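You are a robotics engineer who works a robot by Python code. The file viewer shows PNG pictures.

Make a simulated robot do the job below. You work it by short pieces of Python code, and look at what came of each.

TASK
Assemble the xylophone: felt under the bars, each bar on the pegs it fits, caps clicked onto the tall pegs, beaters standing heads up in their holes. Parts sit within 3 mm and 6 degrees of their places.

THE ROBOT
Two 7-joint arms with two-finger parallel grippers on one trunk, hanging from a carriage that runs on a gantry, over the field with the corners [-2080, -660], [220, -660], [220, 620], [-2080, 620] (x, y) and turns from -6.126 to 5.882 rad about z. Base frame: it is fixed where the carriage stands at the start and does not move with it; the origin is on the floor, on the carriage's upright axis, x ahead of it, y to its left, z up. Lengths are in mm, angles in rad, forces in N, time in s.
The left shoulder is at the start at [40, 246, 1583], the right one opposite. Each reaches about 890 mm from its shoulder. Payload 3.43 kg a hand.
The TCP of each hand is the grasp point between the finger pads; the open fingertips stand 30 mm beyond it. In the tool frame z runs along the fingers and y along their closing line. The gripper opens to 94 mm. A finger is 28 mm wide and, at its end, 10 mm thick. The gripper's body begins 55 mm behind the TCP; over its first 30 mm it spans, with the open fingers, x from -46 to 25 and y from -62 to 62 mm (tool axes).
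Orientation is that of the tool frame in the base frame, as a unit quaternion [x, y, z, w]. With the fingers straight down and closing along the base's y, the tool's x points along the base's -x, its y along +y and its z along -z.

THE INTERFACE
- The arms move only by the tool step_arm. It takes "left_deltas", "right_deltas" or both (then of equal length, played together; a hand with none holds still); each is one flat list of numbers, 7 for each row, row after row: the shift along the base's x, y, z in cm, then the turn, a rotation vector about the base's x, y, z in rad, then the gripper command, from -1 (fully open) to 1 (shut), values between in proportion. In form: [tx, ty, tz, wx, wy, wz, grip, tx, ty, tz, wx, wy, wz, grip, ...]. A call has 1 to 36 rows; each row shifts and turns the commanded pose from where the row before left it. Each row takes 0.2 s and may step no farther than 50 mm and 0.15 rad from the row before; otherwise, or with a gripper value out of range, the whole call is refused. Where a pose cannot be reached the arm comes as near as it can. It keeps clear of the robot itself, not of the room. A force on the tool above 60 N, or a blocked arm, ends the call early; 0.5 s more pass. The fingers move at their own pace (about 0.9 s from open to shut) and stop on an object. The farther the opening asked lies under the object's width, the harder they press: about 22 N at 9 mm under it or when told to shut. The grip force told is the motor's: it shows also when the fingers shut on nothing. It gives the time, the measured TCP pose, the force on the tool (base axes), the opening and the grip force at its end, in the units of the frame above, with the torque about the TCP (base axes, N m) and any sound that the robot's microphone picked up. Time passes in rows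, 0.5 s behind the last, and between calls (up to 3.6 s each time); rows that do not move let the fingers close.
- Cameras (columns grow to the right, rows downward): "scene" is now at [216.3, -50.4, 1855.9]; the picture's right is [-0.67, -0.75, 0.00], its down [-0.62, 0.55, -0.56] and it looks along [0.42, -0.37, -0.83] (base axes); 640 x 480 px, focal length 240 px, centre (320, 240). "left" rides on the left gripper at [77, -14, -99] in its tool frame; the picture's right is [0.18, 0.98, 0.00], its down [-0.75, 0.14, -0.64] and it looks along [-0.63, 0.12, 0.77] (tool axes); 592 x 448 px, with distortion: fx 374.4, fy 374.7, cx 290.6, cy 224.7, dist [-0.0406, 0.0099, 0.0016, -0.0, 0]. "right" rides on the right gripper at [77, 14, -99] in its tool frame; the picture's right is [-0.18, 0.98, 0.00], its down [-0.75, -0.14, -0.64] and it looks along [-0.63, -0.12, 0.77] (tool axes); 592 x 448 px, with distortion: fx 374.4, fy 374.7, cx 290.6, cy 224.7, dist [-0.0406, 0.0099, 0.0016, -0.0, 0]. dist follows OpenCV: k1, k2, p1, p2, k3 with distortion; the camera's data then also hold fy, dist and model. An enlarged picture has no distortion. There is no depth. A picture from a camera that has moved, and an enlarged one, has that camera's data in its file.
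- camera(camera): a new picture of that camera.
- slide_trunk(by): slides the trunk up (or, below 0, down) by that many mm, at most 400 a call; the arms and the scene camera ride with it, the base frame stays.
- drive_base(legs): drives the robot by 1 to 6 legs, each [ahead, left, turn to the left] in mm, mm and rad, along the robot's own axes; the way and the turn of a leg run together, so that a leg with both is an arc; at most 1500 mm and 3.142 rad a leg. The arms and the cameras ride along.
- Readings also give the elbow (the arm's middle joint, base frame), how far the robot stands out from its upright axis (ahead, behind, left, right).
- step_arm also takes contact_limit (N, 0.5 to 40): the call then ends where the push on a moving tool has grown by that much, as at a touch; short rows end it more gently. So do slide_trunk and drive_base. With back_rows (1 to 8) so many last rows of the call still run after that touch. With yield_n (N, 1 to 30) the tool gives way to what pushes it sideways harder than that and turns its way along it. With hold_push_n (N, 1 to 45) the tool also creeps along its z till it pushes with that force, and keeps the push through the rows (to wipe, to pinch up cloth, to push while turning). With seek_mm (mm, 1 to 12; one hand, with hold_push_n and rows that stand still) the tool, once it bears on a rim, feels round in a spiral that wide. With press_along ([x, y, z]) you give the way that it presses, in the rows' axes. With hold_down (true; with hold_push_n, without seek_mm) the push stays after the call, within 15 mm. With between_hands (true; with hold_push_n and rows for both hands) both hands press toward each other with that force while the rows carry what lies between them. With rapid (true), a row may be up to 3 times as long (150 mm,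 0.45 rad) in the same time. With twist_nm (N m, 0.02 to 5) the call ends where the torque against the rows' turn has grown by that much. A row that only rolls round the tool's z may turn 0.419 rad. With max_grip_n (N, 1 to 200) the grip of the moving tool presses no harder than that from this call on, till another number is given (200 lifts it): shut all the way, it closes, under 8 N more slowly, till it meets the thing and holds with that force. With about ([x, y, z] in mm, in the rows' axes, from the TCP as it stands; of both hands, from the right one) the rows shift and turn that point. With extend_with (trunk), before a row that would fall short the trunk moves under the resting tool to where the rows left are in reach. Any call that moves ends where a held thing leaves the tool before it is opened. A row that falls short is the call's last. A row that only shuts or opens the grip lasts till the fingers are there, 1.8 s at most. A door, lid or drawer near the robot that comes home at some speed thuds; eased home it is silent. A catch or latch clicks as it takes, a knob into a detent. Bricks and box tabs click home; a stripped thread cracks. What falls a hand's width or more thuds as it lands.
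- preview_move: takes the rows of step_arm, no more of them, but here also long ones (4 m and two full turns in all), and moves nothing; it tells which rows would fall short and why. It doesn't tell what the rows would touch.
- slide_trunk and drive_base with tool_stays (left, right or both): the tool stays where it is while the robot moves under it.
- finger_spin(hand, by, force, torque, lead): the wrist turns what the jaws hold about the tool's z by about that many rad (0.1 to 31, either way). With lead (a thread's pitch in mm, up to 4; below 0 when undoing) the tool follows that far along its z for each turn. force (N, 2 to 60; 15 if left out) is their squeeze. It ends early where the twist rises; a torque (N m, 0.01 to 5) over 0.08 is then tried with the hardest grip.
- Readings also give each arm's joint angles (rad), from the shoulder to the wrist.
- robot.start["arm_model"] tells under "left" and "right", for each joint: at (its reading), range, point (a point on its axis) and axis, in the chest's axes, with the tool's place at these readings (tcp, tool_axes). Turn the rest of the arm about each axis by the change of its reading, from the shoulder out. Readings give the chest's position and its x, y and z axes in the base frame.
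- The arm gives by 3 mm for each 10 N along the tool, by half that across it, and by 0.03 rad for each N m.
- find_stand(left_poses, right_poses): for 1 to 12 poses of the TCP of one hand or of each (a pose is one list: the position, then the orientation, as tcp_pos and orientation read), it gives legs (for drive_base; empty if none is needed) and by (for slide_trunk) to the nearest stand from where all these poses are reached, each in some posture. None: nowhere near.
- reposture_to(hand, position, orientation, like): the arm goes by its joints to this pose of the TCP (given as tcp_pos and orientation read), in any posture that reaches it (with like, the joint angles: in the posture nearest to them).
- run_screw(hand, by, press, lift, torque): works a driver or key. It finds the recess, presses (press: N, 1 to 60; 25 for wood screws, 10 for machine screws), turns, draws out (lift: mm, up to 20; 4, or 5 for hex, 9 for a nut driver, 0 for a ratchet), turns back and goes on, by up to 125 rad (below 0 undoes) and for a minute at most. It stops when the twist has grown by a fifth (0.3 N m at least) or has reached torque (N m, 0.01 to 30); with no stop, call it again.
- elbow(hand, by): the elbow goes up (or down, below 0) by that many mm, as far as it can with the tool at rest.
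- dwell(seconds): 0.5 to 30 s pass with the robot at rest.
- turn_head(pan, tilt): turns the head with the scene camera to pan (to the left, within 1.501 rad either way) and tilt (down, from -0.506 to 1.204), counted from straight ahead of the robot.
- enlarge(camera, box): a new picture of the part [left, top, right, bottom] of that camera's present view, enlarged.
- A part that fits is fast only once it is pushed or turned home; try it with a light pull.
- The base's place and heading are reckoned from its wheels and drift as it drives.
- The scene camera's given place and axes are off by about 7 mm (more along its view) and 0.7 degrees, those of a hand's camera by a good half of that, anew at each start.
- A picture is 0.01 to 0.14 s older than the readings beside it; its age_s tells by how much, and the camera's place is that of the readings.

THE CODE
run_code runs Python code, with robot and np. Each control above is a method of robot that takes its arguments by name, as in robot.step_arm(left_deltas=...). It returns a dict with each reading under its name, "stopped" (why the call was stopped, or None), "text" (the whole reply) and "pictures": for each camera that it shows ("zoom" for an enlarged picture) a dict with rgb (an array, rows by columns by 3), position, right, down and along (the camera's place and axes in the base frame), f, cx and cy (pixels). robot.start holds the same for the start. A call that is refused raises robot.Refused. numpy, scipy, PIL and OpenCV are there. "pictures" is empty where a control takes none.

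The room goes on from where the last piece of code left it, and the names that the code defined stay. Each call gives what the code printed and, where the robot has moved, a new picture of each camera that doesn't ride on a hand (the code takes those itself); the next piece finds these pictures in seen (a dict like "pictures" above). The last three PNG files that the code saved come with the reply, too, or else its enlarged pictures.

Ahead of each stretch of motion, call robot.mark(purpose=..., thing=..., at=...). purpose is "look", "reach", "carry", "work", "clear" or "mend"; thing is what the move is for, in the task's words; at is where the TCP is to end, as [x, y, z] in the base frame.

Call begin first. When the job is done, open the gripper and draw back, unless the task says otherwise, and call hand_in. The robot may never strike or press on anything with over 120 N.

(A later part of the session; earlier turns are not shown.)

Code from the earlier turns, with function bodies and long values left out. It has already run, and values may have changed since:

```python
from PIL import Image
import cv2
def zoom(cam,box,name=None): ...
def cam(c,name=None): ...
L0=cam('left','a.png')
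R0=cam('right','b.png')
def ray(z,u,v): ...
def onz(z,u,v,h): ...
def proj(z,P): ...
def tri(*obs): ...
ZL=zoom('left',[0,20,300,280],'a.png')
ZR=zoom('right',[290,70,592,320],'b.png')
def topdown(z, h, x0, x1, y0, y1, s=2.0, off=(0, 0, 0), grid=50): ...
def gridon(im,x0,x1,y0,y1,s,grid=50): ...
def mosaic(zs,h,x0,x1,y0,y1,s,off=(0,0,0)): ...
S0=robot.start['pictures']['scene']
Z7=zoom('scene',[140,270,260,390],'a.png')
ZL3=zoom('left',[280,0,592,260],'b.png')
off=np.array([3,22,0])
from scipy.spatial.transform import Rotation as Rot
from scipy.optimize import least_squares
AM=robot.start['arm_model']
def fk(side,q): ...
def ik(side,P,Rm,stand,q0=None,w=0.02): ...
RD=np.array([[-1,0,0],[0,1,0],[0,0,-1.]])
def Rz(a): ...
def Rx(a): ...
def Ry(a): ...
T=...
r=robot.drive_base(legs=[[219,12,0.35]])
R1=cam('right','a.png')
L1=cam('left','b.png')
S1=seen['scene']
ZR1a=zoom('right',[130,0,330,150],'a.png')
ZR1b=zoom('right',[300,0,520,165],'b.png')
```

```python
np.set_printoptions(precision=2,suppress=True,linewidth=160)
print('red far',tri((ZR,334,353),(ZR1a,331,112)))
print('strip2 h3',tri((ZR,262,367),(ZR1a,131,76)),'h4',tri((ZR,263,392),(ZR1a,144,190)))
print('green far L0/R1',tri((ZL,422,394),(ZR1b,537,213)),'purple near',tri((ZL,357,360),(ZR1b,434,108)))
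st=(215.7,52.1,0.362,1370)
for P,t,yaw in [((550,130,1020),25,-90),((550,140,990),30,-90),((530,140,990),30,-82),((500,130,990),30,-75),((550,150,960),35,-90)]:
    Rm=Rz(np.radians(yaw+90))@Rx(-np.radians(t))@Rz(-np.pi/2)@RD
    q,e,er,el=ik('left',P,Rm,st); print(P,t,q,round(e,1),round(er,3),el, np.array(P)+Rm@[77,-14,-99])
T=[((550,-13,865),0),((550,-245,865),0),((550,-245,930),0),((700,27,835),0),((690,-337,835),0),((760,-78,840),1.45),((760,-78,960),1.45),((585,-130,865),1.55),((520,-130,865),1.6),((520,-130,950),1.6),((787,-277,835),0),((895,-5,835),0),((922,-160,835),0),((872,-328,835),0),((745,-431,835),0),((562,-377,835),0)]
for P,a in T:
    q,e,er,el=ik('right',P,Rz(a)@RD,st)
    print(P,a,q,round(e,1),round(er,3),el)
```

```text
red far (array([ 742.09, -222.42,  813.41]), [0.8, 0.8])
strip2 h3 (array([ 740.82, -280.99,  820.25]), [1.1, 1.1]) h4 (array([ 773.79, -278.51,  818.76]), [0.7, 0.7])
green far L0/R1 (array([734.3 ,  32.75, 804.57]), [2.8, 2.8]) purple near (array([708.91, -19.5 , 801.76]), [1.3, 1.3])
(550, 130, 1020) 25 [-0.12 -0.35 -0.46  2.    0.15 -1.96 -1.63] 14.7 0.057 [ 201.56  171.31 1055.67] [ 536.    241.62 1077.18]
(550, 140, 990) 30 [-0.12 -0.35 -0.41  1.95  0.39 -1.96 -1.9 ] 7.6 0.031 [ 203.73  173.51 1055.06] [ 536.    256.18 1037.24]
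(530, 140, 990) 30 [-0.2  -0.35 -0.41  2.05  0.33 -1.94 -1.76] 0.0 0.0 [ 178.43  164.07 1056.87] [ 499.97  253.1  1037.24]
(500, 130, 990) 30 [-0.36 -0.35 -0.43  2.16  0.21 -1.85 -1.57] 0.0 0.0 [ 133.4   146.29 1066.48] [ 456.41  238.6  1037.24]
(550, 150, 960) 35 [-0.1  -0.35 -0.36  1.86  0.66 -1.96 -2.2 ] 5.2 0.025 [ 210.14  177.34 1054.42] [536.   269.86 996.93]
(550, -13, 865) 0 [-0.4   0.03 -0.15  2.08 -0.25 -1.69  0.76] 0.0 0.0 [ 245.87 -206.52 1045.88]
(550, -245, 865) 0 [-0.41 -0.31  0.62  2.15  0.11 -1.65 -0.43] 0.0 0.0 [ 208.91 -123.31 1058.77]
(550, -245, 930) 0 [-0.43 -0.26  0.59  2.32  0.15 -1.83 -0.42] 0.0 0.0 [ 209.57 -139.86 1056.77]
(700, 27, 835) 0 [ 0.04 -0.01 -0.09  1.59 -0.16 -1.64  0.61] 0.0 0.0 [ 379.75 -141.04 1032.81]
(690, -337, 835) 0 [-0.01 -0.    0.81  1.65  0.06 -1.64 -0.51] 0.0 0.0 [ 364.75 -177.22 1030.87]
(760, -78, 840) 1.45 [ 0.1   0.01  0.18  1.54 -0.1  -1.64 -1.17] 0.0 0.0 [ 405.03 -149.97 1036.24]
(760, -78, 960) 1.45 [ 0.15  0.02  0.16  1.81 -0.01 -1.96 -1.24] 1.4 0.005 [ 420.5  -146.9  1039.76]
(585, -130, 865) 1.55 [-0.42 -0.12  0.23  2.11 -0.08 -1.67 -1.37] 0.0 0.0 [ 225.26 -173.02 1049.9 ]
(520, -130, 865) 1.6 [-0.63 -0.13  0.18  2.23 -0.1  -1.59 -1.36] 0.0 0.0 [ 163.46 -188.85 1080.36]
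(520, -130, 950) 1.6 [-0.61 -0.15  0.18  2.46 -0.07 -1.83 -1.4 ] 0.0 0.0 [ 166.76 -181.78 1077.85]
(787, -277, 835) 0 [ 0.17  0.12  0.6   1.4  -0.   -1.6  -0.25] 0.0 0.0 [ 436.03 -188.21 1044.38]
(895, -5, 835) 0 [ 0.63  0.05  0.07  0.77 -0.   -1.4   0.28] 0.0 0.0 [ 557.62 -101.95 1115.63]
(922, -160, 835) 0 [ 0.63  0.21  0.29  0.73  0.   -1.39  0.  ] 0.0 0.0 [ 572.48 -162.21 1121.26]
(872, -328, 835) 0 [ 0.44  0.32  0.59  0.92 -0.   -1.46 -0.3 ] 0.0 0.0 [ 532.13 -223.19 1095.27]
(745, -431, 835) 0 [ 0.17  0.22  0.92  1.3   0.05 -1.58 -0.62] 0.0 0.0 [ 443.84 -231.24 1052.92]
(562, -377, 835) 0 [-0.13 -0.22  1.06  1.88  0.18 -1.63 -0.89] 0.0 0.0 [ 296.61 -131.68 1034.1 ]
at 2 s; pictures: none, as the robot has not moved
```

```python
from scipy.spatial.transform import Slerp
ST={'last':r}
def upd(r):
    ST['last']=r; return r
def pose(side='right',r=None):
    r=r or ST['last']
    return np.array(r[side+'_tcp_pos'],float), Rot.from_quat(r[side+'_orientation']).as_matrix()
def gw(w): return float(np.clip(1-2*w/94.,-1,1))
def plan(P0,R0,wps,vmax=42.,wmax=0.13,n=None,rad=25.):
    # wps: list of (P,R or None). corners rounded, speed eased
    Ps=[np.array(P0,float)]+[np.array(w[0],float) for w in wps]
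    Rs=[R0]
    for w in wps: Rs.append(Rs[-1] if w[1] is None else w[1])
    V=[np.r_[p,Rot.from_matrix(R@R0.T).as_rotvec()] for p,R in zip(Ps,Rs)]
    pts=[V[0]]
    for i in range(1,len(V)-1):
        a,b,c=V[i-1],V[i],V[i+1]
        la=np.linalg.norm((b-a)[:3]); lc=np.linalg.norm((c-b)[:3])
        fa=min(0.5,rad/max(la,1e-6)); fc=min(0.5,rad/max(lc,1e-6))
        s=b+(a-b)*fa; e=b+(c-b)*fc
        for t in np.linspace(0,1,12): pts.append((1-t)**2*s+2*t*(1-t)*b+t*t*e)
    pts.append(V[-1]); pts=np.array(pts)
    d=np.diff(pts,axis=0); L=np.maximum(np.linalg.norm(d[:,:3],axis=1)/vmax,np.linalg.norm(d[:,3:],axis=1)/wmax)+1e-9
    S=np.r_[0,np.cumsum(L)]; tot=S[-1]
    if n is None: n=int(np.ceil(tot+1.5)) if tot>1.2 else max(1,int(np.ceil(tot*2)))
    w=np.ones(n)
    if n>=5: w[0]=0.45; w[-1]=0.3; w[-2]=0.75
    elif n>=3: w[0]=0.6; w[-1]=0.45
    u=np.r_[0,np.cumsum(w)]/w.sum()*tot
    Q=np.stack([np.interp(u,S,pts[:,k]) for k in range(6)],1)
    rows=[]
    for a,b in zip(Q[:-1],Q[1:]):
        rv=(Rot.from_rotvec(b[3:])*Rot.from_rotvec(a[3:]).inv()).as_rotvec()
        rows.append(np.r_[(b-a)[:3]/10,rv])
    return np.array(rows)
def flat(rows,g):
    g=np.broadcast_to(g,(len(rows),))
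    return [float(x) for x in np.c_[rows,g].ravel()]
def show(r,side='right'):
    P,R=pose(side,r); e=Rot.from_matrix(R@RD.T).as_rotvec()
    print('t',r['time'],side,P,'rv',np.round(e,4).tolist(),'w',r[side+'_gripper_width'],'gf',r[side+'_grasp_force'],'F',r[side+'_wrist_force'],'T',r[side+'_wrist_torque'],'stop',r['stopped'],'chest',r['chest position'])
    known=('time','left_','right_','trunk','robot x','stands out','chest','head pan')
    for l in r['text'].split('\n'):
        if not l.startswith(known): print('  >',l)
a=onz(R1,*[174,22],820); b=onz(R1,191,178,811)
print(a,b,np.arctan2(*(b-a)[[1,0]]))
RL=Rz(np.radians(10))@Rx(-np.radians(28))@Rz(-np.pi/2)@RD; PL=np.array([520,135,980.])
Pl,Rl=pose('left'); Pr,Rr=pose('right')
rl=plan(Pl,Rl,[(PL,RL)])
Rs2=Rz(0.085)@Ry(0.039)@RD
rr=plan(Pr,Rr,[((790,-277,1105),Rs2)],n=len(rl))
print(len(rl), Rs2[:,0])
pv=robot.preview_move(left_deltas=flat(rl,-1),right_deltas=flat(rr,gw(40)))
print(pv['text'])
```

```text
[ 739.6  -281.65  820.  ] [ 907.   -266.74  811.  ] 0.08885654553617942
16 [-1.   -0.08  0.04]
every row is in reach
at 2 s; pictures: scene
```

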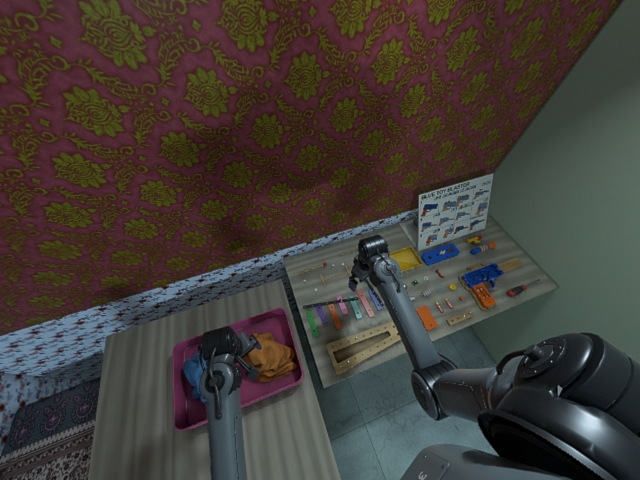

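```python
robot.mark(purpose='reach',thing='felt strip',at=[790,-277,900])
r=upd(robot.step_arm(left_deltas=flat(rl,-1),right_deltas=flat(rr,gw(40))))
show(r,'left');show(r)
R2=cam('right')
r=upd(robot.slide_trunk(by=-205,tool_stays='left'))
show(r,'left');show(r)
R3=cam('right','a.png'); L2=cam('left','b.png')
Image.fromarray(R2['rgb']).save('c.png')
```

```text
t 5.9 left [520.1 134.9 980.7] rv [-0.3439, -0.4074, -1.3625] w 93.9 gf 0.0 F [0.1, -0.4, 0.4] T [0.02, 0.01, 0.01] stop None chest [216.2, 52.2, 1584.1]
  > left joints allow a turn about the tool's z of: [4.189, -0.349]
  > right joints allow a turn about the tool's z of: [0.0, -3.665]
t 5.9 right [ 789.5 -277.3 1105.4] rv [-0.002, 0.038, 0.09] w 39.7 gf 0.1 F [0.1, 0.1, 0.4] T [0.0, -0.02, -0.05] stop None chest [216.2, 52.2, 1584.1]
  > left joints allow a turn about the tool's z of: [4.189, -0.349]
  > right joints allow a turn about the tool's z of: [0.0, -3.665]
t 7.2 left [519.8 134.4 980.8] rv [-0.3418, -0.4075, -1.3627] w 93.9 gf 0.1 F [0.4, -0.2, -0.6] T [0.01, 0.0, 0.01] stop None chest [217.1, 52.8, 1546.4]
  > left hand out of reach, approached as far as the arm can: row 1
t 7.2 right [ 790.  -276.4 1067.7] rv [-0.002, 0.038, 0.09] w 39.7 gf 0.1 F [-0.4, -0.4, -0.1] T [-0.01, -0.03, 0.01] stop None chest [217.1, 52.8, 1546.4]
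  > left hand out of reach, approached as far as the arm can: row 1
at 7 s; pictures: scene, a.png, b.png, c.png
```

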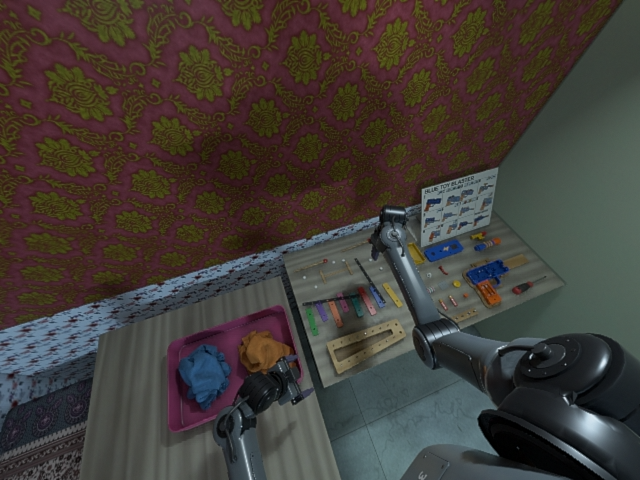

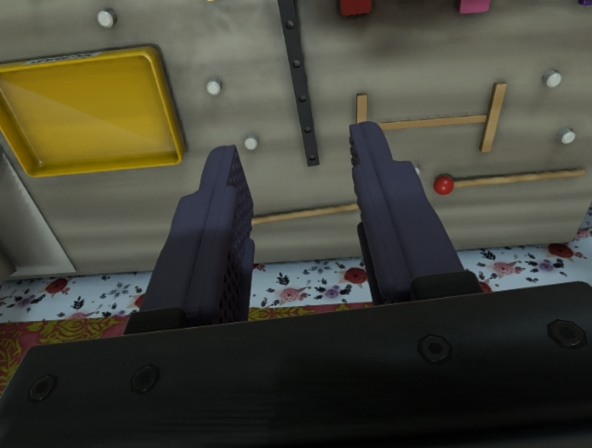

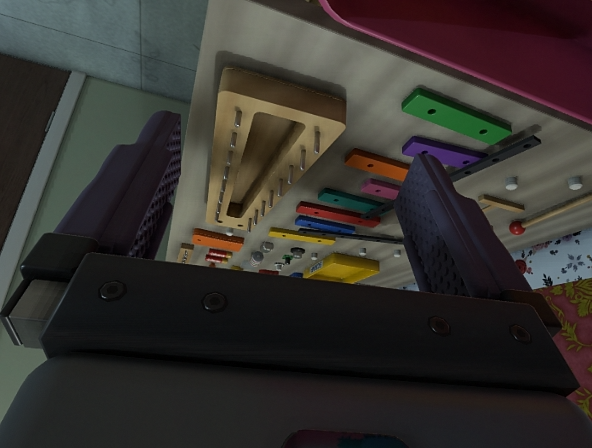

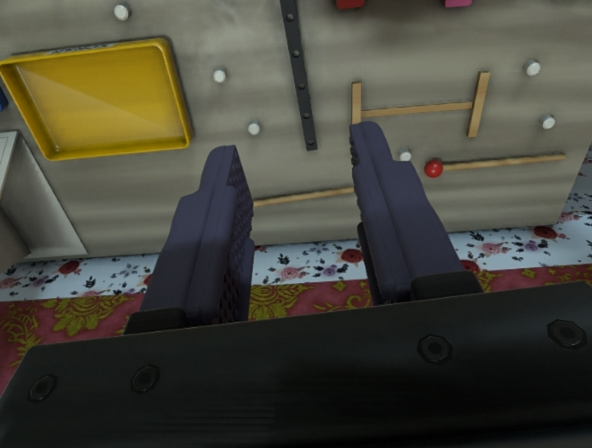

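```python
print(r['text'])
for zc in (1546,1480,1420,1380):
    q,e,er,el=ik('left',PL,RL,(216.5,52.5,0.362,zc),q0=r['left_joint angles']); print(zc,q,e,er,el)
```

```text
time: 7.2
left_tcp_pos: [519.8, 134.4, 980.8]
left_orientation: [0.622, 0.744, -0.156, 0.186]
left_wrist_force: [0.4, -0.2, -0.6]
left_wrist_torque: [0.01, 0.0, 0.01]
left_gripper_width: 93.9
left_grasp_force: 0.1
left_joint angles: [-0.096, -0.173, -0.15, 1.491, -1.192, -1.241, -0.449]
left_elbow: [189.0, 237.5, 1212.6]
left hand out of reach, approached as far as the arm can: row 1
right_tcp_pos: [790.0, -276.4, 1067.7]
right_orientation: [-0.045, 0.999, -0.001, -0.019]
right_wrist_force: [-0.4, -0.4, -0.1]
right_wrist_torque: [-0.01, -0.03, 0.01]
right_gripper_width: 39.7
right_grasp_force: 0.1
right_joint angles: [0.169, 0.195, 0.443, 1.503, 0.429, -1.796, -0.623]
right_elbow: [450.1, -211.1, 1230.1]
trunk travel left (down, up): [-698.0, 83.0]
robot x, y, heading: [213.8, 51.3, 0.366]
stands out: [481.0, 94.0, 313.0, 567.0]
chest position: [217.1, 52.8, 1546.4]
chest axes: [[0.9351, 0.3544, 0.0], [-0.3544, 0.9351, 0.0], [0.0, 0.0, 1.0]]
head pan, tilt: [-0.73, 0.977]
1546 [-0.09 -0.17 -0.15  1.48 -1.19 -1.24 -0.45] 0.00021056611503252008 7.388082457226918e-07 [ 189.2   238.57 1211.58]
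1480 [-0.14 -0.35 -0.01  1.64 -1.42 -1.45 -0.36] 14.307986574377834 0.047366135254304664 [ 194.47  182.23 1160.9 ]
1420 [-0.21 -0.35 -0.11  1.8  -1.42 -1.47 -0.28] 37.70549064731776 0.13952607813022358 [ 176.97  172.59 1103.48]
1380 [-0.28 -0.35 -0.4   2.05  0.21 -1.86 -1.65] 0.021195925062320334 0.00022098407435861497 [ 158.15  156.61 1070.18]
at 7 s; pictures: none, as the robot has not moved
```

```python
Pl,Rl=pose('left')
def leftpose(P,az,t):
    Rm=Rz(np.radians(az))@Ry(-np.radians(t))@RD
    return np.array(P,float),Rm
for P,az,t in [((420,120,980),-62,28),((440,120,970),-65,25),((380,110,970),-55,28),((470,110,980),-70,20),((350,90,960),-50,30)]:
    P,Rm=leftpose(P,az,t)
    rows=plan(Pl,Rl,[(P,Rm),(P+[0,0,166],None)],rad=1)
    pv=robot.preview_move(left_deltas=flat(rows,-1))
    q,e,er,el=ik('left',P,Rm,(216.5,52.5,0.362,1380))
    c=dict(L2); Rc=Rm@Rl.T
    c.update(position=P+Rm@[77,-14,-99],right=Rc@L2['right'],down=Rc@L2['down'],along=Rc@L2['along'])
    print(P,az,t,pv['text'][:200],q,round(e,1),'cam',c['position']); print(proj(c,[(520,-13,840),(590,-13,840),(535,-245,840),(580,-245,840),(555,-285,830)]).round().tolist())
```

```text
[420. 120. 980.] -62 28 every row is in reach [-0.69 -0.21 -0.49  2.35 -0.02 -1.59 -1.19] 0.0 cam [ 353.9   214.49 1031.26]
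[[302.0, 147.0], [357.0, 176.0], [205.0, 221.0], [233.0, 230.0], [207.0, 226.0]]
[440. 120. 970.] -65 25 every row is in reach [-0.57 -0.18 -0.5   2.27 -0.04 -1.64 -1.13] 0.0 cam [ 380.14  215.25 1027.18]
[[290.0, 161.0], [351.0, 189.0], [202.0, 241.0], [232.0, 250.0], [206.0, 246.0]]
[380. 110. 970.] -55 28 every row is in reach [-0.78 -0.   -0.55  2.4  -0.11 -1.41 -0.86] 0.0 cam [ 302.88  195.73 1021.26]
[[317.0, 169.0], [362.0, 197.0], [199.0, 228.0], [225.0, 238.0], [197.0, 231.0]]
[470. 110. 980.] -70 20 every row is in reach [-0.38 -0.15 -0.58  2.18 -0.08 -1.77 -1.02] 0.0 cam [ 420.52  205.02 1046.69]
[[279.0, 154.0], [346.0, 183.0], [205.0, 256.0], [237.0, 265.0], [211.0, 263.0]]
[350.  90. 960.] -50 30 every row is in reach [-0.77  0.21 -0.8   2.4   0.36 -1.21 -0.97] 0.1 cam [ 264.59  170.   1007.24]
[[337.0, 178.0], [374.0, 204.0], [201.0, 224.0], [226.0, 234.0], [197.0, 226.0]]
at 7 s; pictures: scene
```

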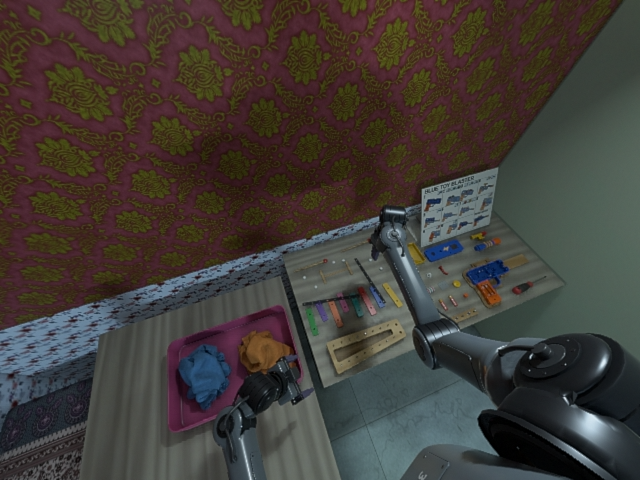

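```python
ZL2a=zoom('left',[195,55,355,175]); ZL2b=zoom('left',[200,150,320,240]); ZL2c=zoom('left',[280,80,550,260])
ZR3a=zoom('right',[200,0,420,170])
PL,RL=leftpose((445,125,965),-71,27)
rows=plan(Pl,Rl,[(PL,RL),(PL+[0,0,166],None)],rad=1)
pv=robot.preview_move(left_deltas=flat(rows,-1)); print(pv['text'])
if 'every row' in pv['text']:
    robot.mark(purpose='clear',thing='left hand, out of the way',at=PL.tolist())
    r=upd(robot.step_arm(left_deltas=flat(plan(Pl,Rl,[(PL,RL)]),-1)))
    show(r,'left'); print(r['left_joint angles'])
    robot.mark(purpose='reach',thing='felt strip',at=[790,-277,900])
    r=upd(robot.slide_trunk(by=-166,tool_stays='left'))
    show(r,'left');show(r); print(r['left_joint angles'])
    R4=cam('right','a.png'); L3=cam('left','b.png')
```

```text
every row is in reach
t 8.6 left [445.5 124.2 966.1] rv [-0.2927, -0.4089, -1.2117] w 93.9 gf 0.2 F [0.1, -0.1, 0.2] T [-0.01, 0.02, 0.03] stop None chest [217.0, 52.8, 1546.4]
  > left joints allow a turn about the tool's z of: [4.189, -0.524]
[-0.34, -0.005, -0.319, 1.719, -0.878, -1.117, -0.461]
t 10.0 left [446.2 125.8 964.6] rv [-0.2927, -0.4089, -1.2117] w 93.9 gf 0.0 F [-0.5, 0.5, 0.2] T [-0.03, 0.0, -0.03] stop None chest [216.9, 52.7, 1502.7]
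  > left hand out of reach, approached as far as the arm can: row 1
t 10.0 right [ 788.8 -275.4 1022.9] rv [-0.002, 0.038, 0.09] w 39.7 gf 0.1 F [0.1, -0.2, 0.2] T [-0.01, 0.0, 0.0] stop None chest [216.9, 52.7, 1502.7]
  > left hand out of reach, approached as far as the arm can: row 1
[-0.386, -0.14, -0.19, 1.84, -1.121, -1.271, -0.37]
at 10 s; pictures: scene, a.png, b.png
```

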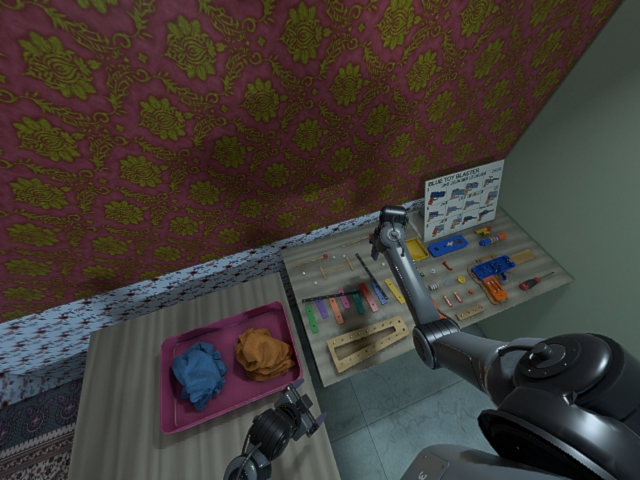

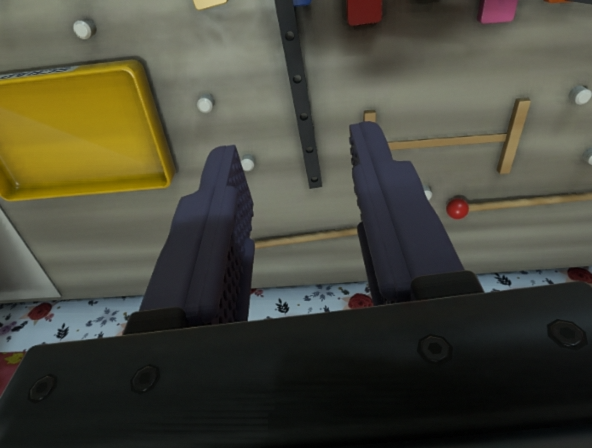

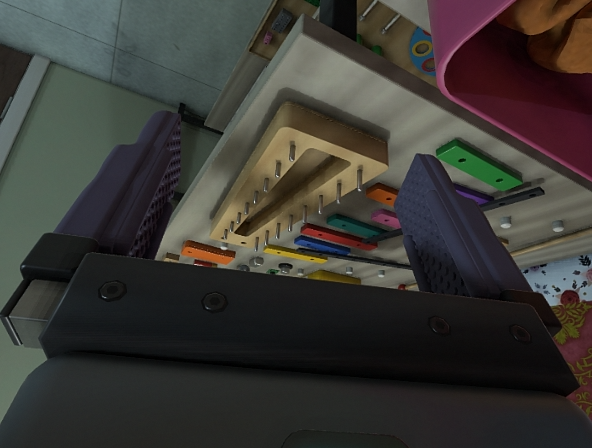

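```python
ZR4a=zoom('right',[200,0,420,200])
CMD={'P':np.array([789.5,-276.5,1023.5]),'R':Rs2.copy(),'g':gw(40)}
def go(wps,g=None,preview=False,kw={},**pk):
    rows=plan(CMD['P'],CMD['R'],wps,**pk)
    g=CMD['g'] if g is None else g
    if preview:
        return robot.preview_move(right_deltas=flat(rows,g))['text']
    r=upd(robot.step_arm(right_deltas=flat(rows,g),**kw))
    CMD['P']=np.array(wps[-1][0],float)
    for w in wps:
        if w[1] is not None: CMD['R']=w[1]
    CMD['g']=float(np.atleast_1d(g)[-1])
    if r['stopped']: CMD['P'],CMD['R']=pose()
    show(r); print('   cmd',CMD['P'],np.round(Rot.from_matrix(CMD['R']@RD.T).as_rotvec(),4).tolist(),len(rows),'rows')
    return r
robot.mark(purpose='reach',thing='felt strip',at=[791,-277,872])
r=go([((791,-277,872),None)])
R5=cam('right','a.png')
ZR5=zoom('right',[200,0,400,220],'b.png')
```

```text
t 11.8 right [ 790.2 -278.2  869.7] rv [-0.002, 0.038, 0.09] w 39.7 gf 0.0 F [0.6, 0.6, -0.1] T [0.01, 0.03, -0.02] stop None chest [216.9, 52.6, 1502.7]
  > right joints allow a turn about the tool's z of: [5.76, -5.411]
   cmd [ 791. -277.  872.] [-0.0017, 0.039, 0.085] 6 rows
at 12 s; pictures: scene, a.png, b.png
```

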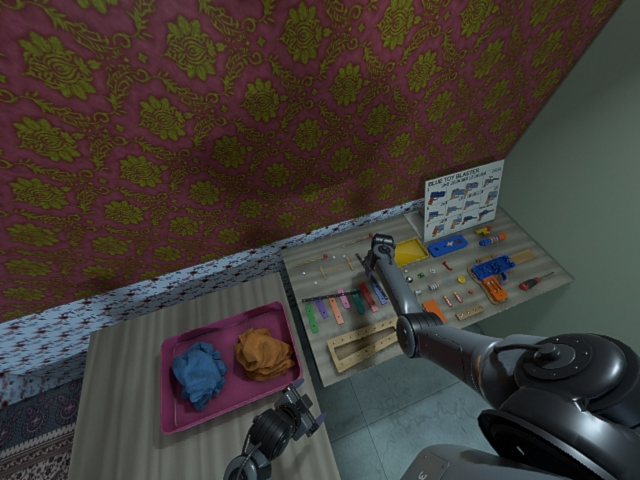

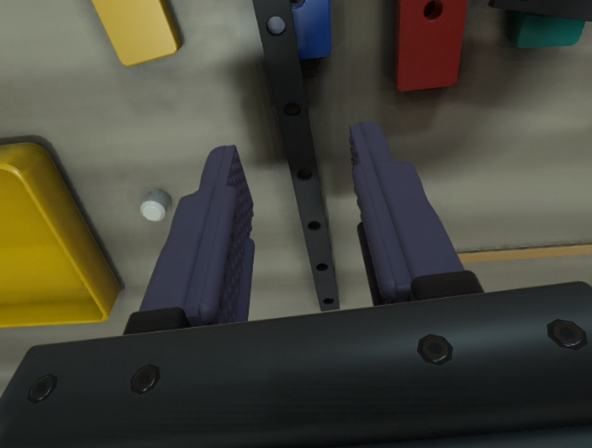

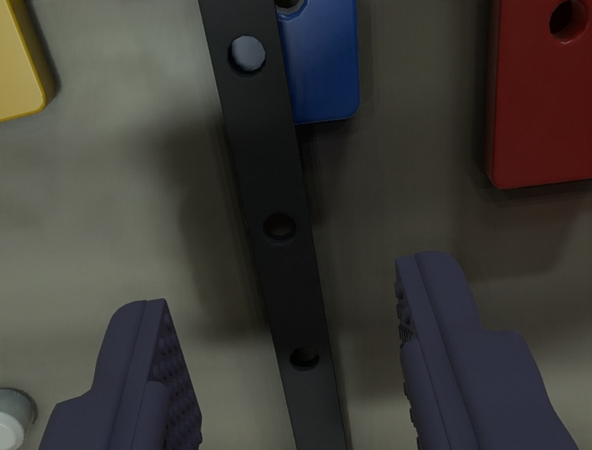

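```python
def tool(P,r=None):
    p,R=pose('right',r); return (np.array(P)-p)@R
obs={3:[(ZR1a,131,76),(ZR5,247,54),(ZR,262,367)],4:[(ZR1a,144,190),(ZR5,280,227),(ZR,263,392)],5:[(ZR1a,155,291),(ZR5,304,357)],6:[(ZR1a,166,380),(R5,314,226)]}
for k,o in obs.items():
    P,e=tri(*o); print(k,P,e,tool(P), tri(*o[:2])[0])
print('red far',tri((ZR,334,353),(ZR1a,331,112),(ZR5,568,18)))
# fingertips
for (u,v) in [(164,299),(396,259),(141,302),(440,252)]:
    o,d=ray(ZR5,u,v); p,R=pose(); o=(o-p)@R; d=d@R
    print(o,[o+d*(z-o[2])/d[2] for z in (30,)])
def rect(z,C,half,s,R=np.eye(3)):
    # plane through C spanned by R[:,0] (up) and R[:,1] (left)
    hx,hy=(half,half) if np.isscalar(half) else half
    a=hx-(np.arange(int(2*hx*s))+.5)/s; b=hy-(np.arange(int(2*hy*s))+.5)/s
    A,B=np.meshgrid(a,b,indexing='ij')
    P=np.array(C)+A.reshape(-1,1)*R[:,0]+B.reshape(-1,1)*R[:,1]
    uv=proj(z,P).astype(np.float32)
    return cv2.remap(z['rgb'],uv[:,0].reshape(A.shape),uv[:,1].reshape(A.shape),cv2.INTER_CUBIC)
def gam(im,g=0.6): return (255*(im/255.)**g).astype(np.uint8)
Zf=zoom('right',[195,105,395,255]); Image.fromarray(gam(Zf['rgb'])).save('a.png')
Zg=zoom('right',[240,0,330,68]); Image.fromarray(gam(Zg['rgb'])).save('b.png')
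```

```text
3 [ 741.34 -280.47  819.8 ] [1.6, 1.0, 0.8] [46.93  2.14 51.72] [ 739.28 -279.09  831.23]
4 [ 774.39 -277.82  818.43] [1.4, 1.4, 0.5] [13.75  1.82 51.83] [ 769.72 -275.99  832.14]
5 [ 802.82 -273.96  826.23] [0.7, 0.7] [-14.59   3.1   42.94] [ 802.82 -273.96  826.23]
6 [ 836.21 -271.34  822.34] [0.6, 0.6] [-48.2    2.71  45.56] [ 836.21 -271.34  822.34]
red far (array([ 742.  , -221.76,  814.1 ]), [0.8, 1.3, 1.4])
[  76.63   13.97 -100.96] [array([ 12.14, -19.97,  30.  ])]
[  76.63   13.97 -100.96] [array([12.14, 24.72, 30.  ])]
[  76.63   13.97 -100.96] [array([ 12.34, -24.52,  30.  ])]
[  76.63   13.97 -100.96] [array([12.02, 32.83, 30.  ])]
at 12 s; pictures: a.png, b.png
```

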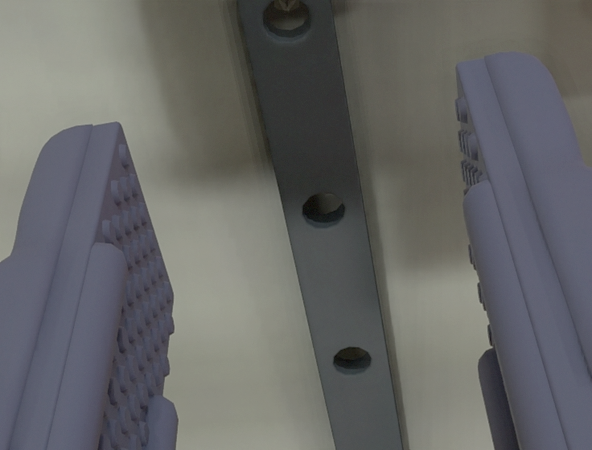

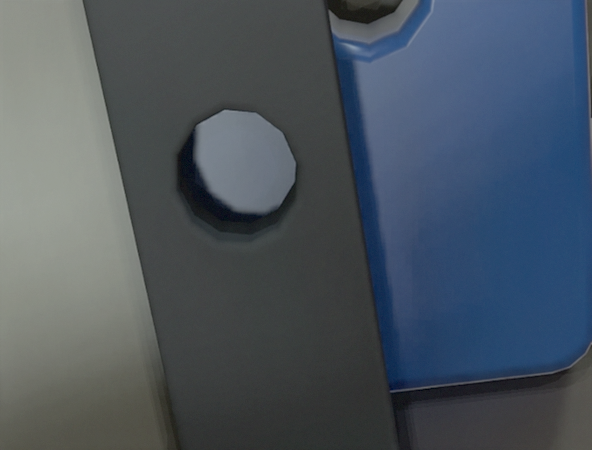

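```python
def cam(c,name=None):
    r=robot.camera(camera=c); z=r['pictures'][c]; z['cam']=c; z['t']=ST['last']['time']
    if name: Image.fromarray(z['rgb']).save(name)
    return z
def zoom(c,box,name=None):
    r=robot.enlarge(camera=c,box=[float(b) for b in box]); z=r['pictures']['zoom']; z['cam']=c; z['t']=ST['last']['time']
    if name: Image.fromarray(z['rgb']).save(name)
    return z
rr=robot.camera(camera='right'); print(rr.keys()); print(rr['text'])
def down(dist,step=1.0,lim=2.0,g=None,vec=(0,0,-1),**kw):
    n=int(np.ceil(dist/step)); v=np.array(vec,float)
    rows=np.tile(np.r_[v*dist/n/10,0,0,0],(n,1))
    g=CMD['g'] if g is None else g
    r=upd(robot.step_arm(right_deltas=flat(rows,g),contact_limit=lim,**kw)); CMD['g']=g
    if r['stopped']: CMD['P']=pose()[0]
    else: CMD['P']=CMD['P']+v*dist
    show(r); return r
robot.mark(purpose='reach',thing='felt strip',at=[792,-277,840])
r=go([((792,-277,846),None)],vmax=20)
r=down(11,1.0,2.0)
print(r['text'])
R6=cam('right','a.png'); ZR6=zoom('right',[200,0,400,220],'b.png')
```

```text
dict_keys(['stopped', 'text', 'taken', 'pictures'])
taken
t 13.0 right [ 791.6 -276.4  845.2] rv [-0.002, 0.038, 0.09] w 39.7 gf 0.0 F [-0.4, 0.1, -0.2] T [0.03, 0.03, -0.02] stop None chest [216.9, 52.6, 1502.7]
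  > right joints allow a turn about the tool's z of: [5.585, -5.411]
   cmd [ 792. -277.  846.] [-0.0017, 0.039, 0.085] 3 rows
t 15.5 right [ 792.4 -277.1  835. ] rv [-0.002, 0.038, 0.09] w 39.7 gf 0.0 F [0.5, 0.4, 0.4] T [0.01, -0.02, 0.03] stop None chest [216.9, 52.6, 1502.6]
  > right joints allow a turn about the tool's z of: [5.585, -5.411]
time: 15.5
left_tcp_pos: [446.3, 125.7, 964.3]
left_orientation: [0.564, 0.792, -0.136, 0.19]
left_wrist_force: [0.5, -0.3, -0.8]
left_wrist_torque: [-0.01, -0.04, -0.02]
left_gripper_width: 93.9
left_grasp_force: 0.1
left_joint angles: [-0.384, -0.14, -0.19, 1.84, -1.119, -1.271, -0.37]
left_elbow: [96.0, 212.3, 1180.2]
right_tcp_pos: [792.4, -277.1, 835.0]
right_orientation: [-0.045, 0.999, -0.001, -0.019]
right_wrist_force: [0.5, 0.4, 0.4]
right_wrist_torque: [0.01, -0.02, 0.03]
right_gripper_width: 39.7
right_grasp_force: 0.0
right_joint angles: [0.361, 0.161, 0.641, 0.771, 0.276, -1.176, -0.632]
right_elbow: [498.2, -179.3, 1202.2]
right joints allow a turn about the tool's z of: [5.585, -5.411]
trunk travel left (down, up): [-654.0, 127.0]
robot x, y, heading: [213.8, 51.3, 0.366]
stands out: [484.0, 120.0, 311.0, 569.0]
chest position: [216.9, 52.6, 1502.6]
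chest axes: [[0.9351, 0.3544, 0.0], [-0.3544, 0.9351, 0.0], [0.0, 0.0, 1.0]]
head pan, tilt: [-0.73, 0.977]
at 16 s; pictures: scene, a.png, b.png
```

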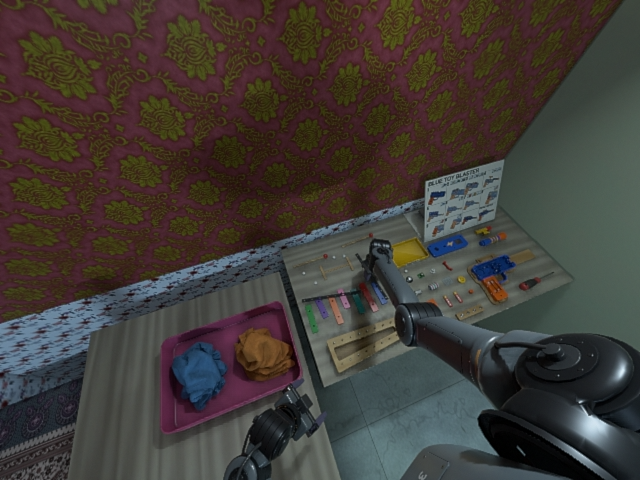

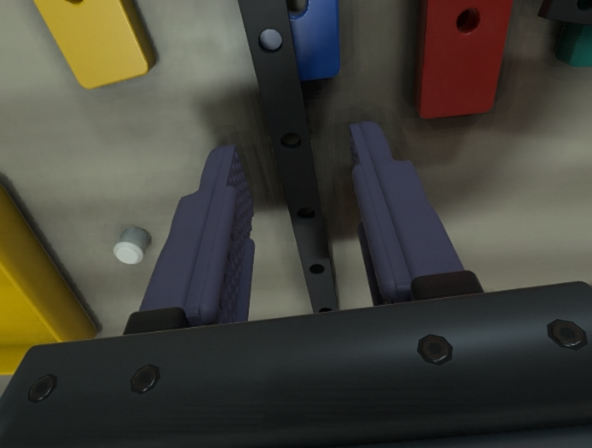

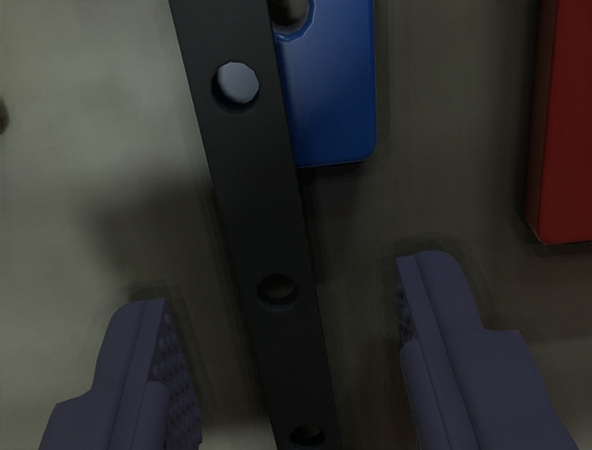

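```python
print('h3',tri((ZR5,247,54),(ZR6,235,86),(ZR1a,131,76),(ZR,262,367)), tri((ZR5,247,54),(ZR6,235,86)))
print('red',tri((ZR5,568,18),(R6,468,20)))
print('cap',tri((R5,152,210),(R6,128,251),(R4,205,104),(R2,219,77)))
print('yellow corner',tri((R5,124,63),(R6,86,87)))
print(ZR6['position'],ZR5['position'])
print(proj(L3,[[792,-277,805]]))
Zt=zoom('left',[340,190,440,265],'a.png')
```

```text
h3 (array([ 741.91, -280.19,  819.36]), [0.7, 1.3, 2.0, 0.8]) (array([ 738.35, -277.97,  841.46]), [0.4, 0.4])
red (array([ 742.31, -221.26,  816.77]), [0.5, 0.5])
cap (array([ 822.27, -354.21,  815.53]), [0.5, 0.9, 1.5, 1.0])
yellow corner (array([ 751.93, -344.87,  810.37]), [0.9, 0.9])
[ 719.6 -270.3  938.1] [ 716.5 -270.8  973.5]
[[361.45 262.64]]
at 16 s; pictures: a.png
```

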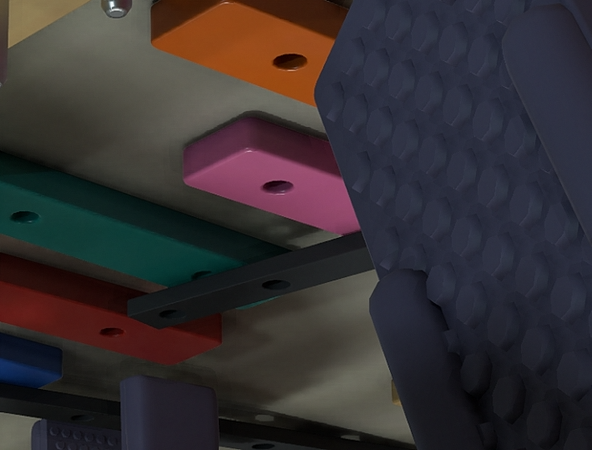

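```python
from scipy import ndimage as ndi, optimize as opt
def circ(z,C,r,s=10,search=3.0,dr=0.6,R=np.eye(3),pol=0,sig=None,arc=None):
    half=r+search+2.5
    im=rect(z,C,half,s,R)
    f=np.log(im.astype(np.float32)+12)
    d=np.linalg.norm(np.array(C)-z['position']); pxmm=z['f']/d
    sg=sig or max(1.0,0.5*s/pxmm)
    gy=np.stack([ndi.gaussian_filter(f[...,k],sg,order=(1,0)) for k in range(3)],-1)
    gx=np.stack([ndi.gaussian_filter(f[...,k],sg,order=(0,1)) for k in range(3)],-1)
    th=np.linspace(0,2*np.pi,48,endpoint=False) if arc is None else np.linspace(arc[0],arc[1],48)
    c,sn=np.cos(th),np.sin(th); n=im.shape[0]; c0=(n-1)/2
    def sc(p):
        p=np.atleast_2d(p); X=p[:,0:1]+p[:,2:3]*c; Y=p[:,1:2]+p[:,2:3]*sn
        g=np.stack([ndi.map_coordinates(gx[...,k],[Y,X],order=1,mode='nearest')*c+ndi.map_coordinates(gy[...,k],[Y,X],order=1,mode='nearest')*sn for k in range(3)],-1)
        v=np.linalg.norm(g,axis=-1) if pol==0 else np.maximum(pol*g.mean(-1),0)
        return np.sqrt(v+1e-5).mean(1)
    o=np.arange(-search*s,search*s+1,max(1.5,sg*0.8))
    G=np.array(np.meshgrid(c0+o,c0+o,np.linspace(r-dr,r+dr,5)*s)).reshape(3,-1).T
    v=sc(G); p=G[v.argmax()]
    res=opt.minimize(lambda p:-sc(p)[0]+max(0,abs(p[2]/s-r)-dr)*10,p,method='Nelder-Mead',options=dict(xatol=.02,fatol=1e-7,initial_simplex=np.vstack([p,p+np.eye(3)])))
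    p=res.x
    P=np.array(C)+(c0-p[1])/s*R[:,0]+(c0-p[0])/s*R[:,1]
    t=gam(im,0.6).copy(); 
    for a in th[::3]: cv2.circle(t,(int(round(p[0]+p[2]*np.cos(a))),int(round(p[1]+p[2]*np.sin(a)))),0,(0,255,0),-1)
    return P,p[2]/s,-res.fun,t
def tiles(ts,labels=None,n=8,sz=128,name='a.png'):
    out=[]
    for i,t in enumerate(ts):
        t=cv2.resize(t,(sz,sz),interpolation=cv2.INTER_AREA if t.shape[0]>sz else cv2.INTER_CUBIC)
        if labels: cv2.putText(t,labels[i],(2,10),0,0.35,(255,255,0),1)
        out.append(t)
    while len(out)%n: out.append(np.zeros_like(out[0]))
    Image.fromarray(np.vstack([np.hstack(out[i:i+n]) for i in range(0,len(out),n)])).save(name)
def mos(u,v,h,h0=812):
    P=np.array([1000-v/1.8,120-u/1.8,h0])-[3,22,0]; o=S0['position']; P=o+(P-o)*(h-o[2])/(h0-o[2]); return P+[3,22,0]
PTS={}
for n,(u,v) in dict(gN=(159,588),gF=(166,478),vN=(260,525),vF=(254,435),oN=(346,592),oF=(350,469),pN=(434,521),tN=(523,585),rN=(616,599),rF=(614,469),bN=(704,584),yN=(830,622),yF=(817,506)).items(): PTS[n]=mos(u,v,812)
for i in range(8):
    PTS['s1_%d'%i]=mos(156+(559-156)*i/7,388+85*i/7,816); PTS['s2_%d'%i]=mos(731-35*i/7,582-400*i/7,820-12*i/7)
CAPS=[(225,177),(285,287),(505,129),(589,146),(808,222),(853,329),(993,452),(896,782)]
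for i,(u,v) in enumerate(CAPS): PTS['c%d'%i]=mos(u,v,816)
def draw(z,pts,sc=2):
    im=cv2.resize(gam(z['rgb'],.75),None,fx=sc,fy=sc,interpolation=cv2.INTER_CUBIC)
    for n,P in pts.items():
        if (np.array(P)-z['position'])@z['along']<20: continue
        u,v=(proj(z,P)[0]+.5)*sc-.5
        if -50<u<3000 and -50<v<3000:
            cv2.drawMarker(im,(int(round(u)),int(round(v))),(0,255,0),cv2.MARKER_CROSS,7,1); cv2.putText(im,n,(int(u)+5,int(v)-5),0,0.4,(255,255,0),1)
    return im
Image.fromarray(draw(R1,PTS)).save('a.png');Image.fromarray(draw(R0,PTS)).save('b.png');Image.fromarray(draw(R6,PTS)).save('c.png')
```

```text
at 16 s; pictures: a.png, b.png, c.png
```

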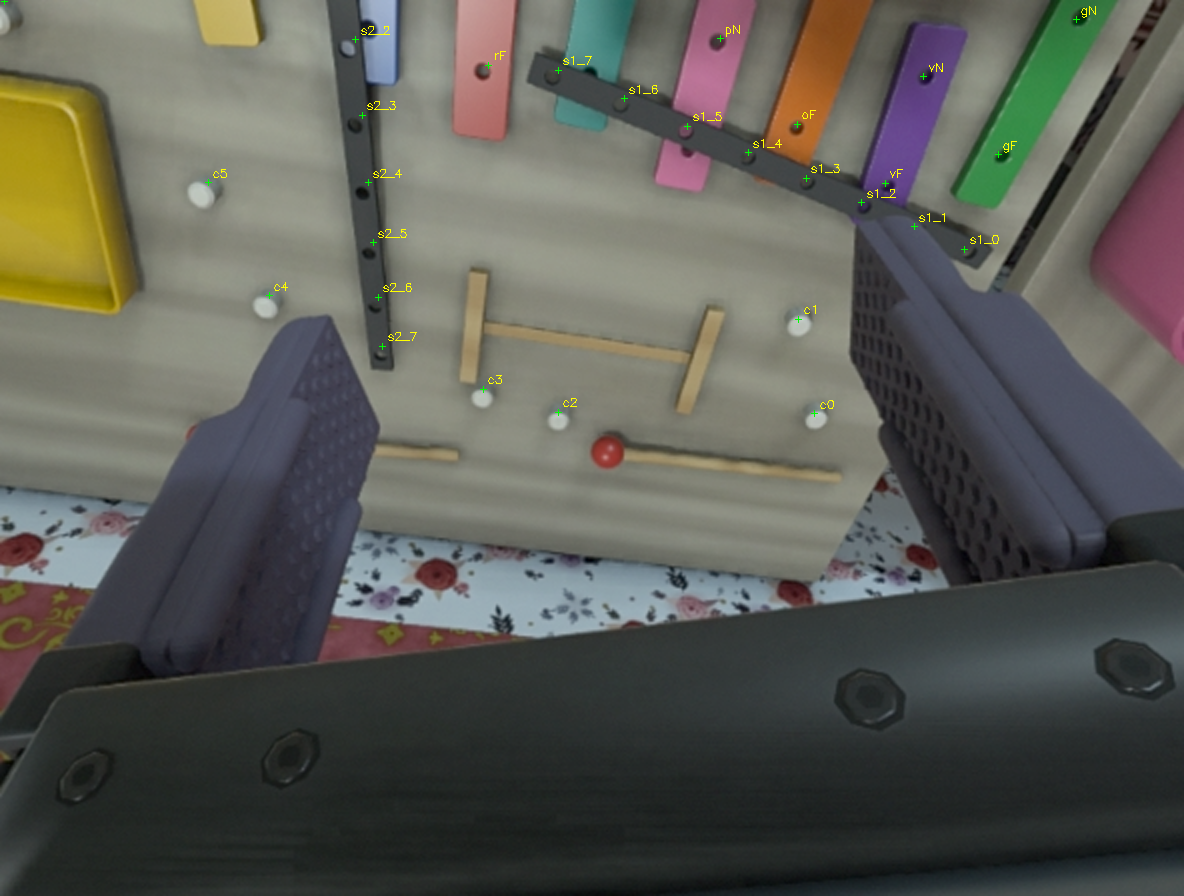

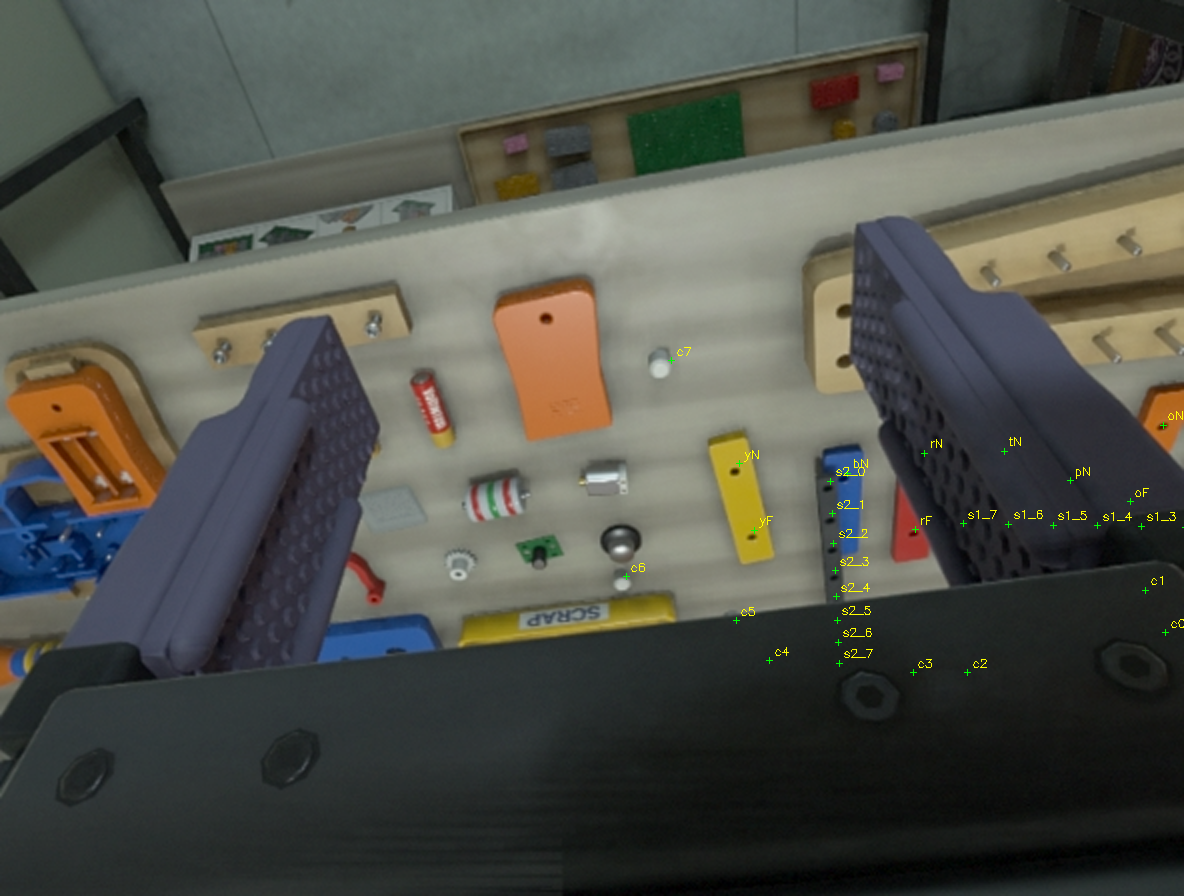

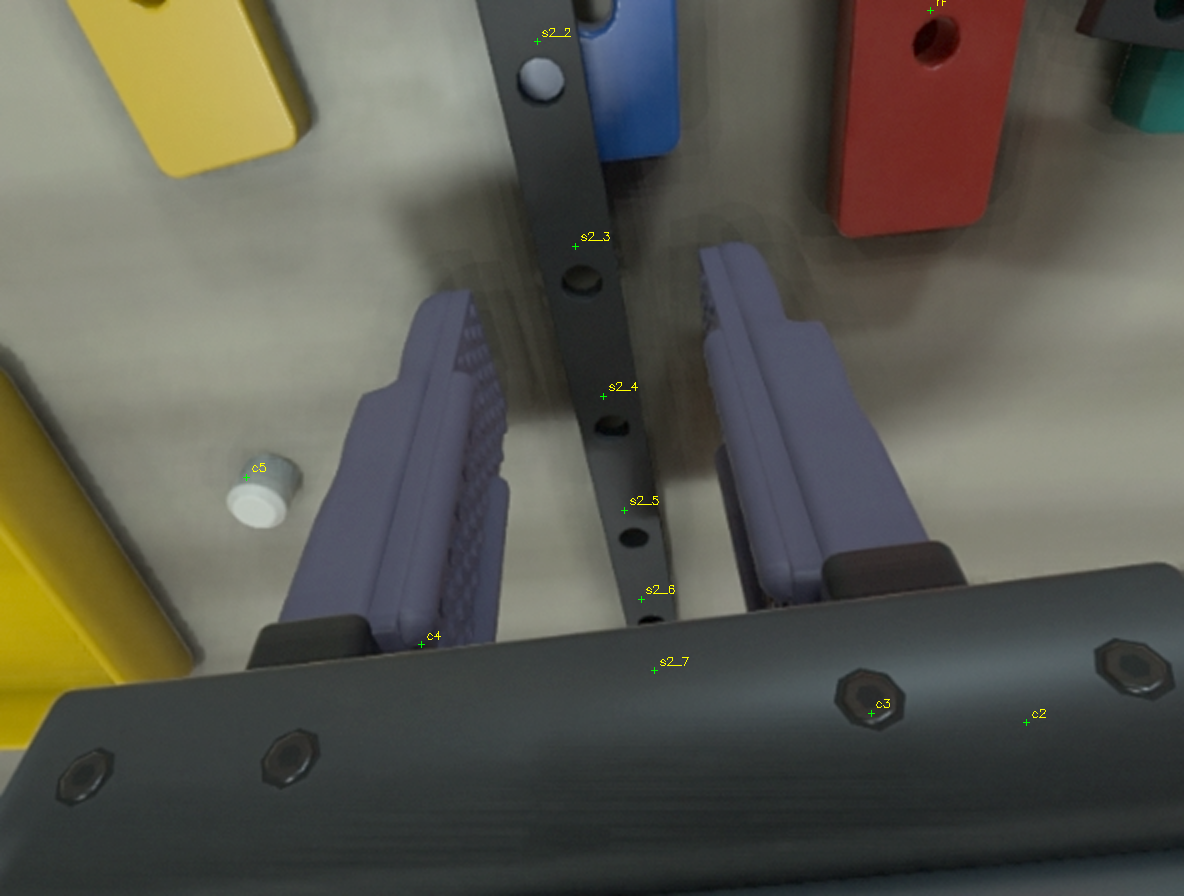

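```python
def look_axes(sgn):
    pass
# nominal hand-eye from readings
def nomRC(z,q): 
    return Rot.from_quat(q).as_matrix().T@np.c_[z['right'],z['down'],z['along']]
RCn={'right':Rot.from_matrix([nomRC(R0,robot.start['right_orientation']),nomRC(R6,ST['last']['right_orientation']),nomRC(R1,[-0.18,0.984,0,0])]).mean().as_matrix(),
     'left':Rot.from_matrix([nomRC(L0,robot.start['left_orientation']),nomRC(L3,ST['last']['left_orientation'])]).mean().as_matrix()}
TCn={'right':np.array([77.,14,-99]),'left':np.array([77.,-14,-99])}
print(np.round(RCn['right'],4),np.round(RCn['left'],4))
for z,pz in [(R0,robot.start['right_tcp_pos']),(R1,[730.1,-179.6,1080.0]),(R2,[789.5,-277.3,1105.4]),(R3,[790,-276.4,1067.7]),(R4,[788.8,-275.4,1022.9]),(R5,[790.2,-278.2,869.7]),(R6,[792.4,-277.1,835])]:
    Rt=np.c_[z['right'],z['down'],z['along']]@RCn['right'].T
    print((z['position']-pz)@Rt, z['position']-Rt@TCn['right'], np.round(Rot.from_matrix(Rt@RD.T).as_rotvec(),4).tolist())
MAN={
'R1':(R1,dict(s2_5=(184.5,126.5),s2_6=(187.5,153),s2_7=(190,176.5),c5=(100.5,98),c4=(132.5,153.5),c3=(241,199.5),c2=(279,210.5),c1=(399,162.5),c0=(408,209.5),gN=(540,8.5))),
'R1a':(ZR1a,dict(s2_2=(131,76),s2_3=(144,190),s2_4=(155,291),rF=(331,112),s1_7=(433,120),s1_6=(533,161))),
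'R1b':(ZR1b,dict(s1_5=(114,186),s1_4=(195,220),s1_3=(274,253),s1_2=(349,284),s1_0=(491,343),pN=(156,65),oF=(261,180),vN=(434,108),vF=(381,257),gF=(537,213))),
'R2':(R2,dict(c6=(121,12),c5=(219,77),c4=(253,129),c1=(534,68),c0=(549,122),s2_3=(290,17),s2_4=(296,53),s2_5=(301,86),s2_6=(306,115),s2_7=(310,141))),
'R3':(R3,dict(c6=(105,18),c5=(213,88),c4=(250,144),c1=(553,79),c0=(569,136),s2_3=(290,24),s2_4=(297,63),s2_5=(302,98),s2_6=(308,130),s2_7=(313,158))),
'R4':(R4,dict(c6=(82,29),c5=(205,104),c1=(582,96),s2_3=(290,35),s2_4=(297,79),s2_5=(303,117),s2_6=(309,151),s2_7=(315,181))),
'R5':(R5,dict(c5=(152,210),s2_2=(277,26),s2_3=(292,110),s2_4=(305,175),s2_5=(314,226),s2_6=(322,267),s2_7=(329,301))),
'R5z':(ZR5,dict(rF=(568,18))),
'R6':(R6,dict(c5=(128,251),rF=(468,20),s2_2=(270,40),s2_3=(291,140),s2_4=(306,213),s2_5=(317,269))),
'R0':(R0,dict(c7=(330,184),c6=(311,292))),
'R0z':(ZR,dict(yN=(175,299),yF=(190,357),rF=(334,353),s2_0=(259,313),s2_1=(261,341),s2_2=(262,367),s2_3=(263,392))),
}
OBS=[];ts=[];lb=[]
for k,(z,d) in MAN.items():
    for n,(u,v) in d.items():
        C=onz(z,u,v,PTS[n][2]); cap=n[0]=='c'
        P,rad,sc,t=circ(z,C,5.2 if cap else 3.3,search=1.2,dr=0.8 if cap else 0.5,pol=-1 if cap else 0)
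        uv=proj(z,P)[0]; OBS.append([k[:2],z,n,uv]); ts.append(t); lb.append('%s %s %.1f'%(k,n,rad))
tiles(ts,lb,n=10,sz=110)
```

```text
[[-0.18 -0.75 -0.63]
 [ 0.98 -0.14 -0.12]
 [-0.   -0.64  0.77]] [[ 0.18 -0.75 -0.63]
 [ 0.98  0.14  0.12]
 [ 0.   -0.64  0.77]]
[ 75.84  14.77 -99.21] [ 397.96 -397.63 1081.51] [-0.0011, 0.0014, -0.0003]
[  78.03   14.04 -100.53] [ 729.12 -179.92 1081.53] [-0.0004, 0.0009, 0.3601]
[ 75.88  14.8  -99.74] [ 790.55 -276.39 1106.11] [-0.0012, 0.0358, 0.0888]
[ 77.18  15.47 -99.81] [ 789.73 -274.95 1068.5 ] [-0.0017, 0.0372, 0.0901]
[ 75.74  12.34 -98.95] [ 790.22 -276.93 1022.8 ] [-0.003, 0.0374, 0.0908]
[  76.47   13.97 -101.08] [ 790.8  -278.17  871.76] [-0.0017, 0.0364, 0.0897]
[  75.74   13.22 -100.33] [ 793.78 -277.75  836.27] [-0.0027, 0.0377, 0.0901]
at 16 s; pictures: a.png
```

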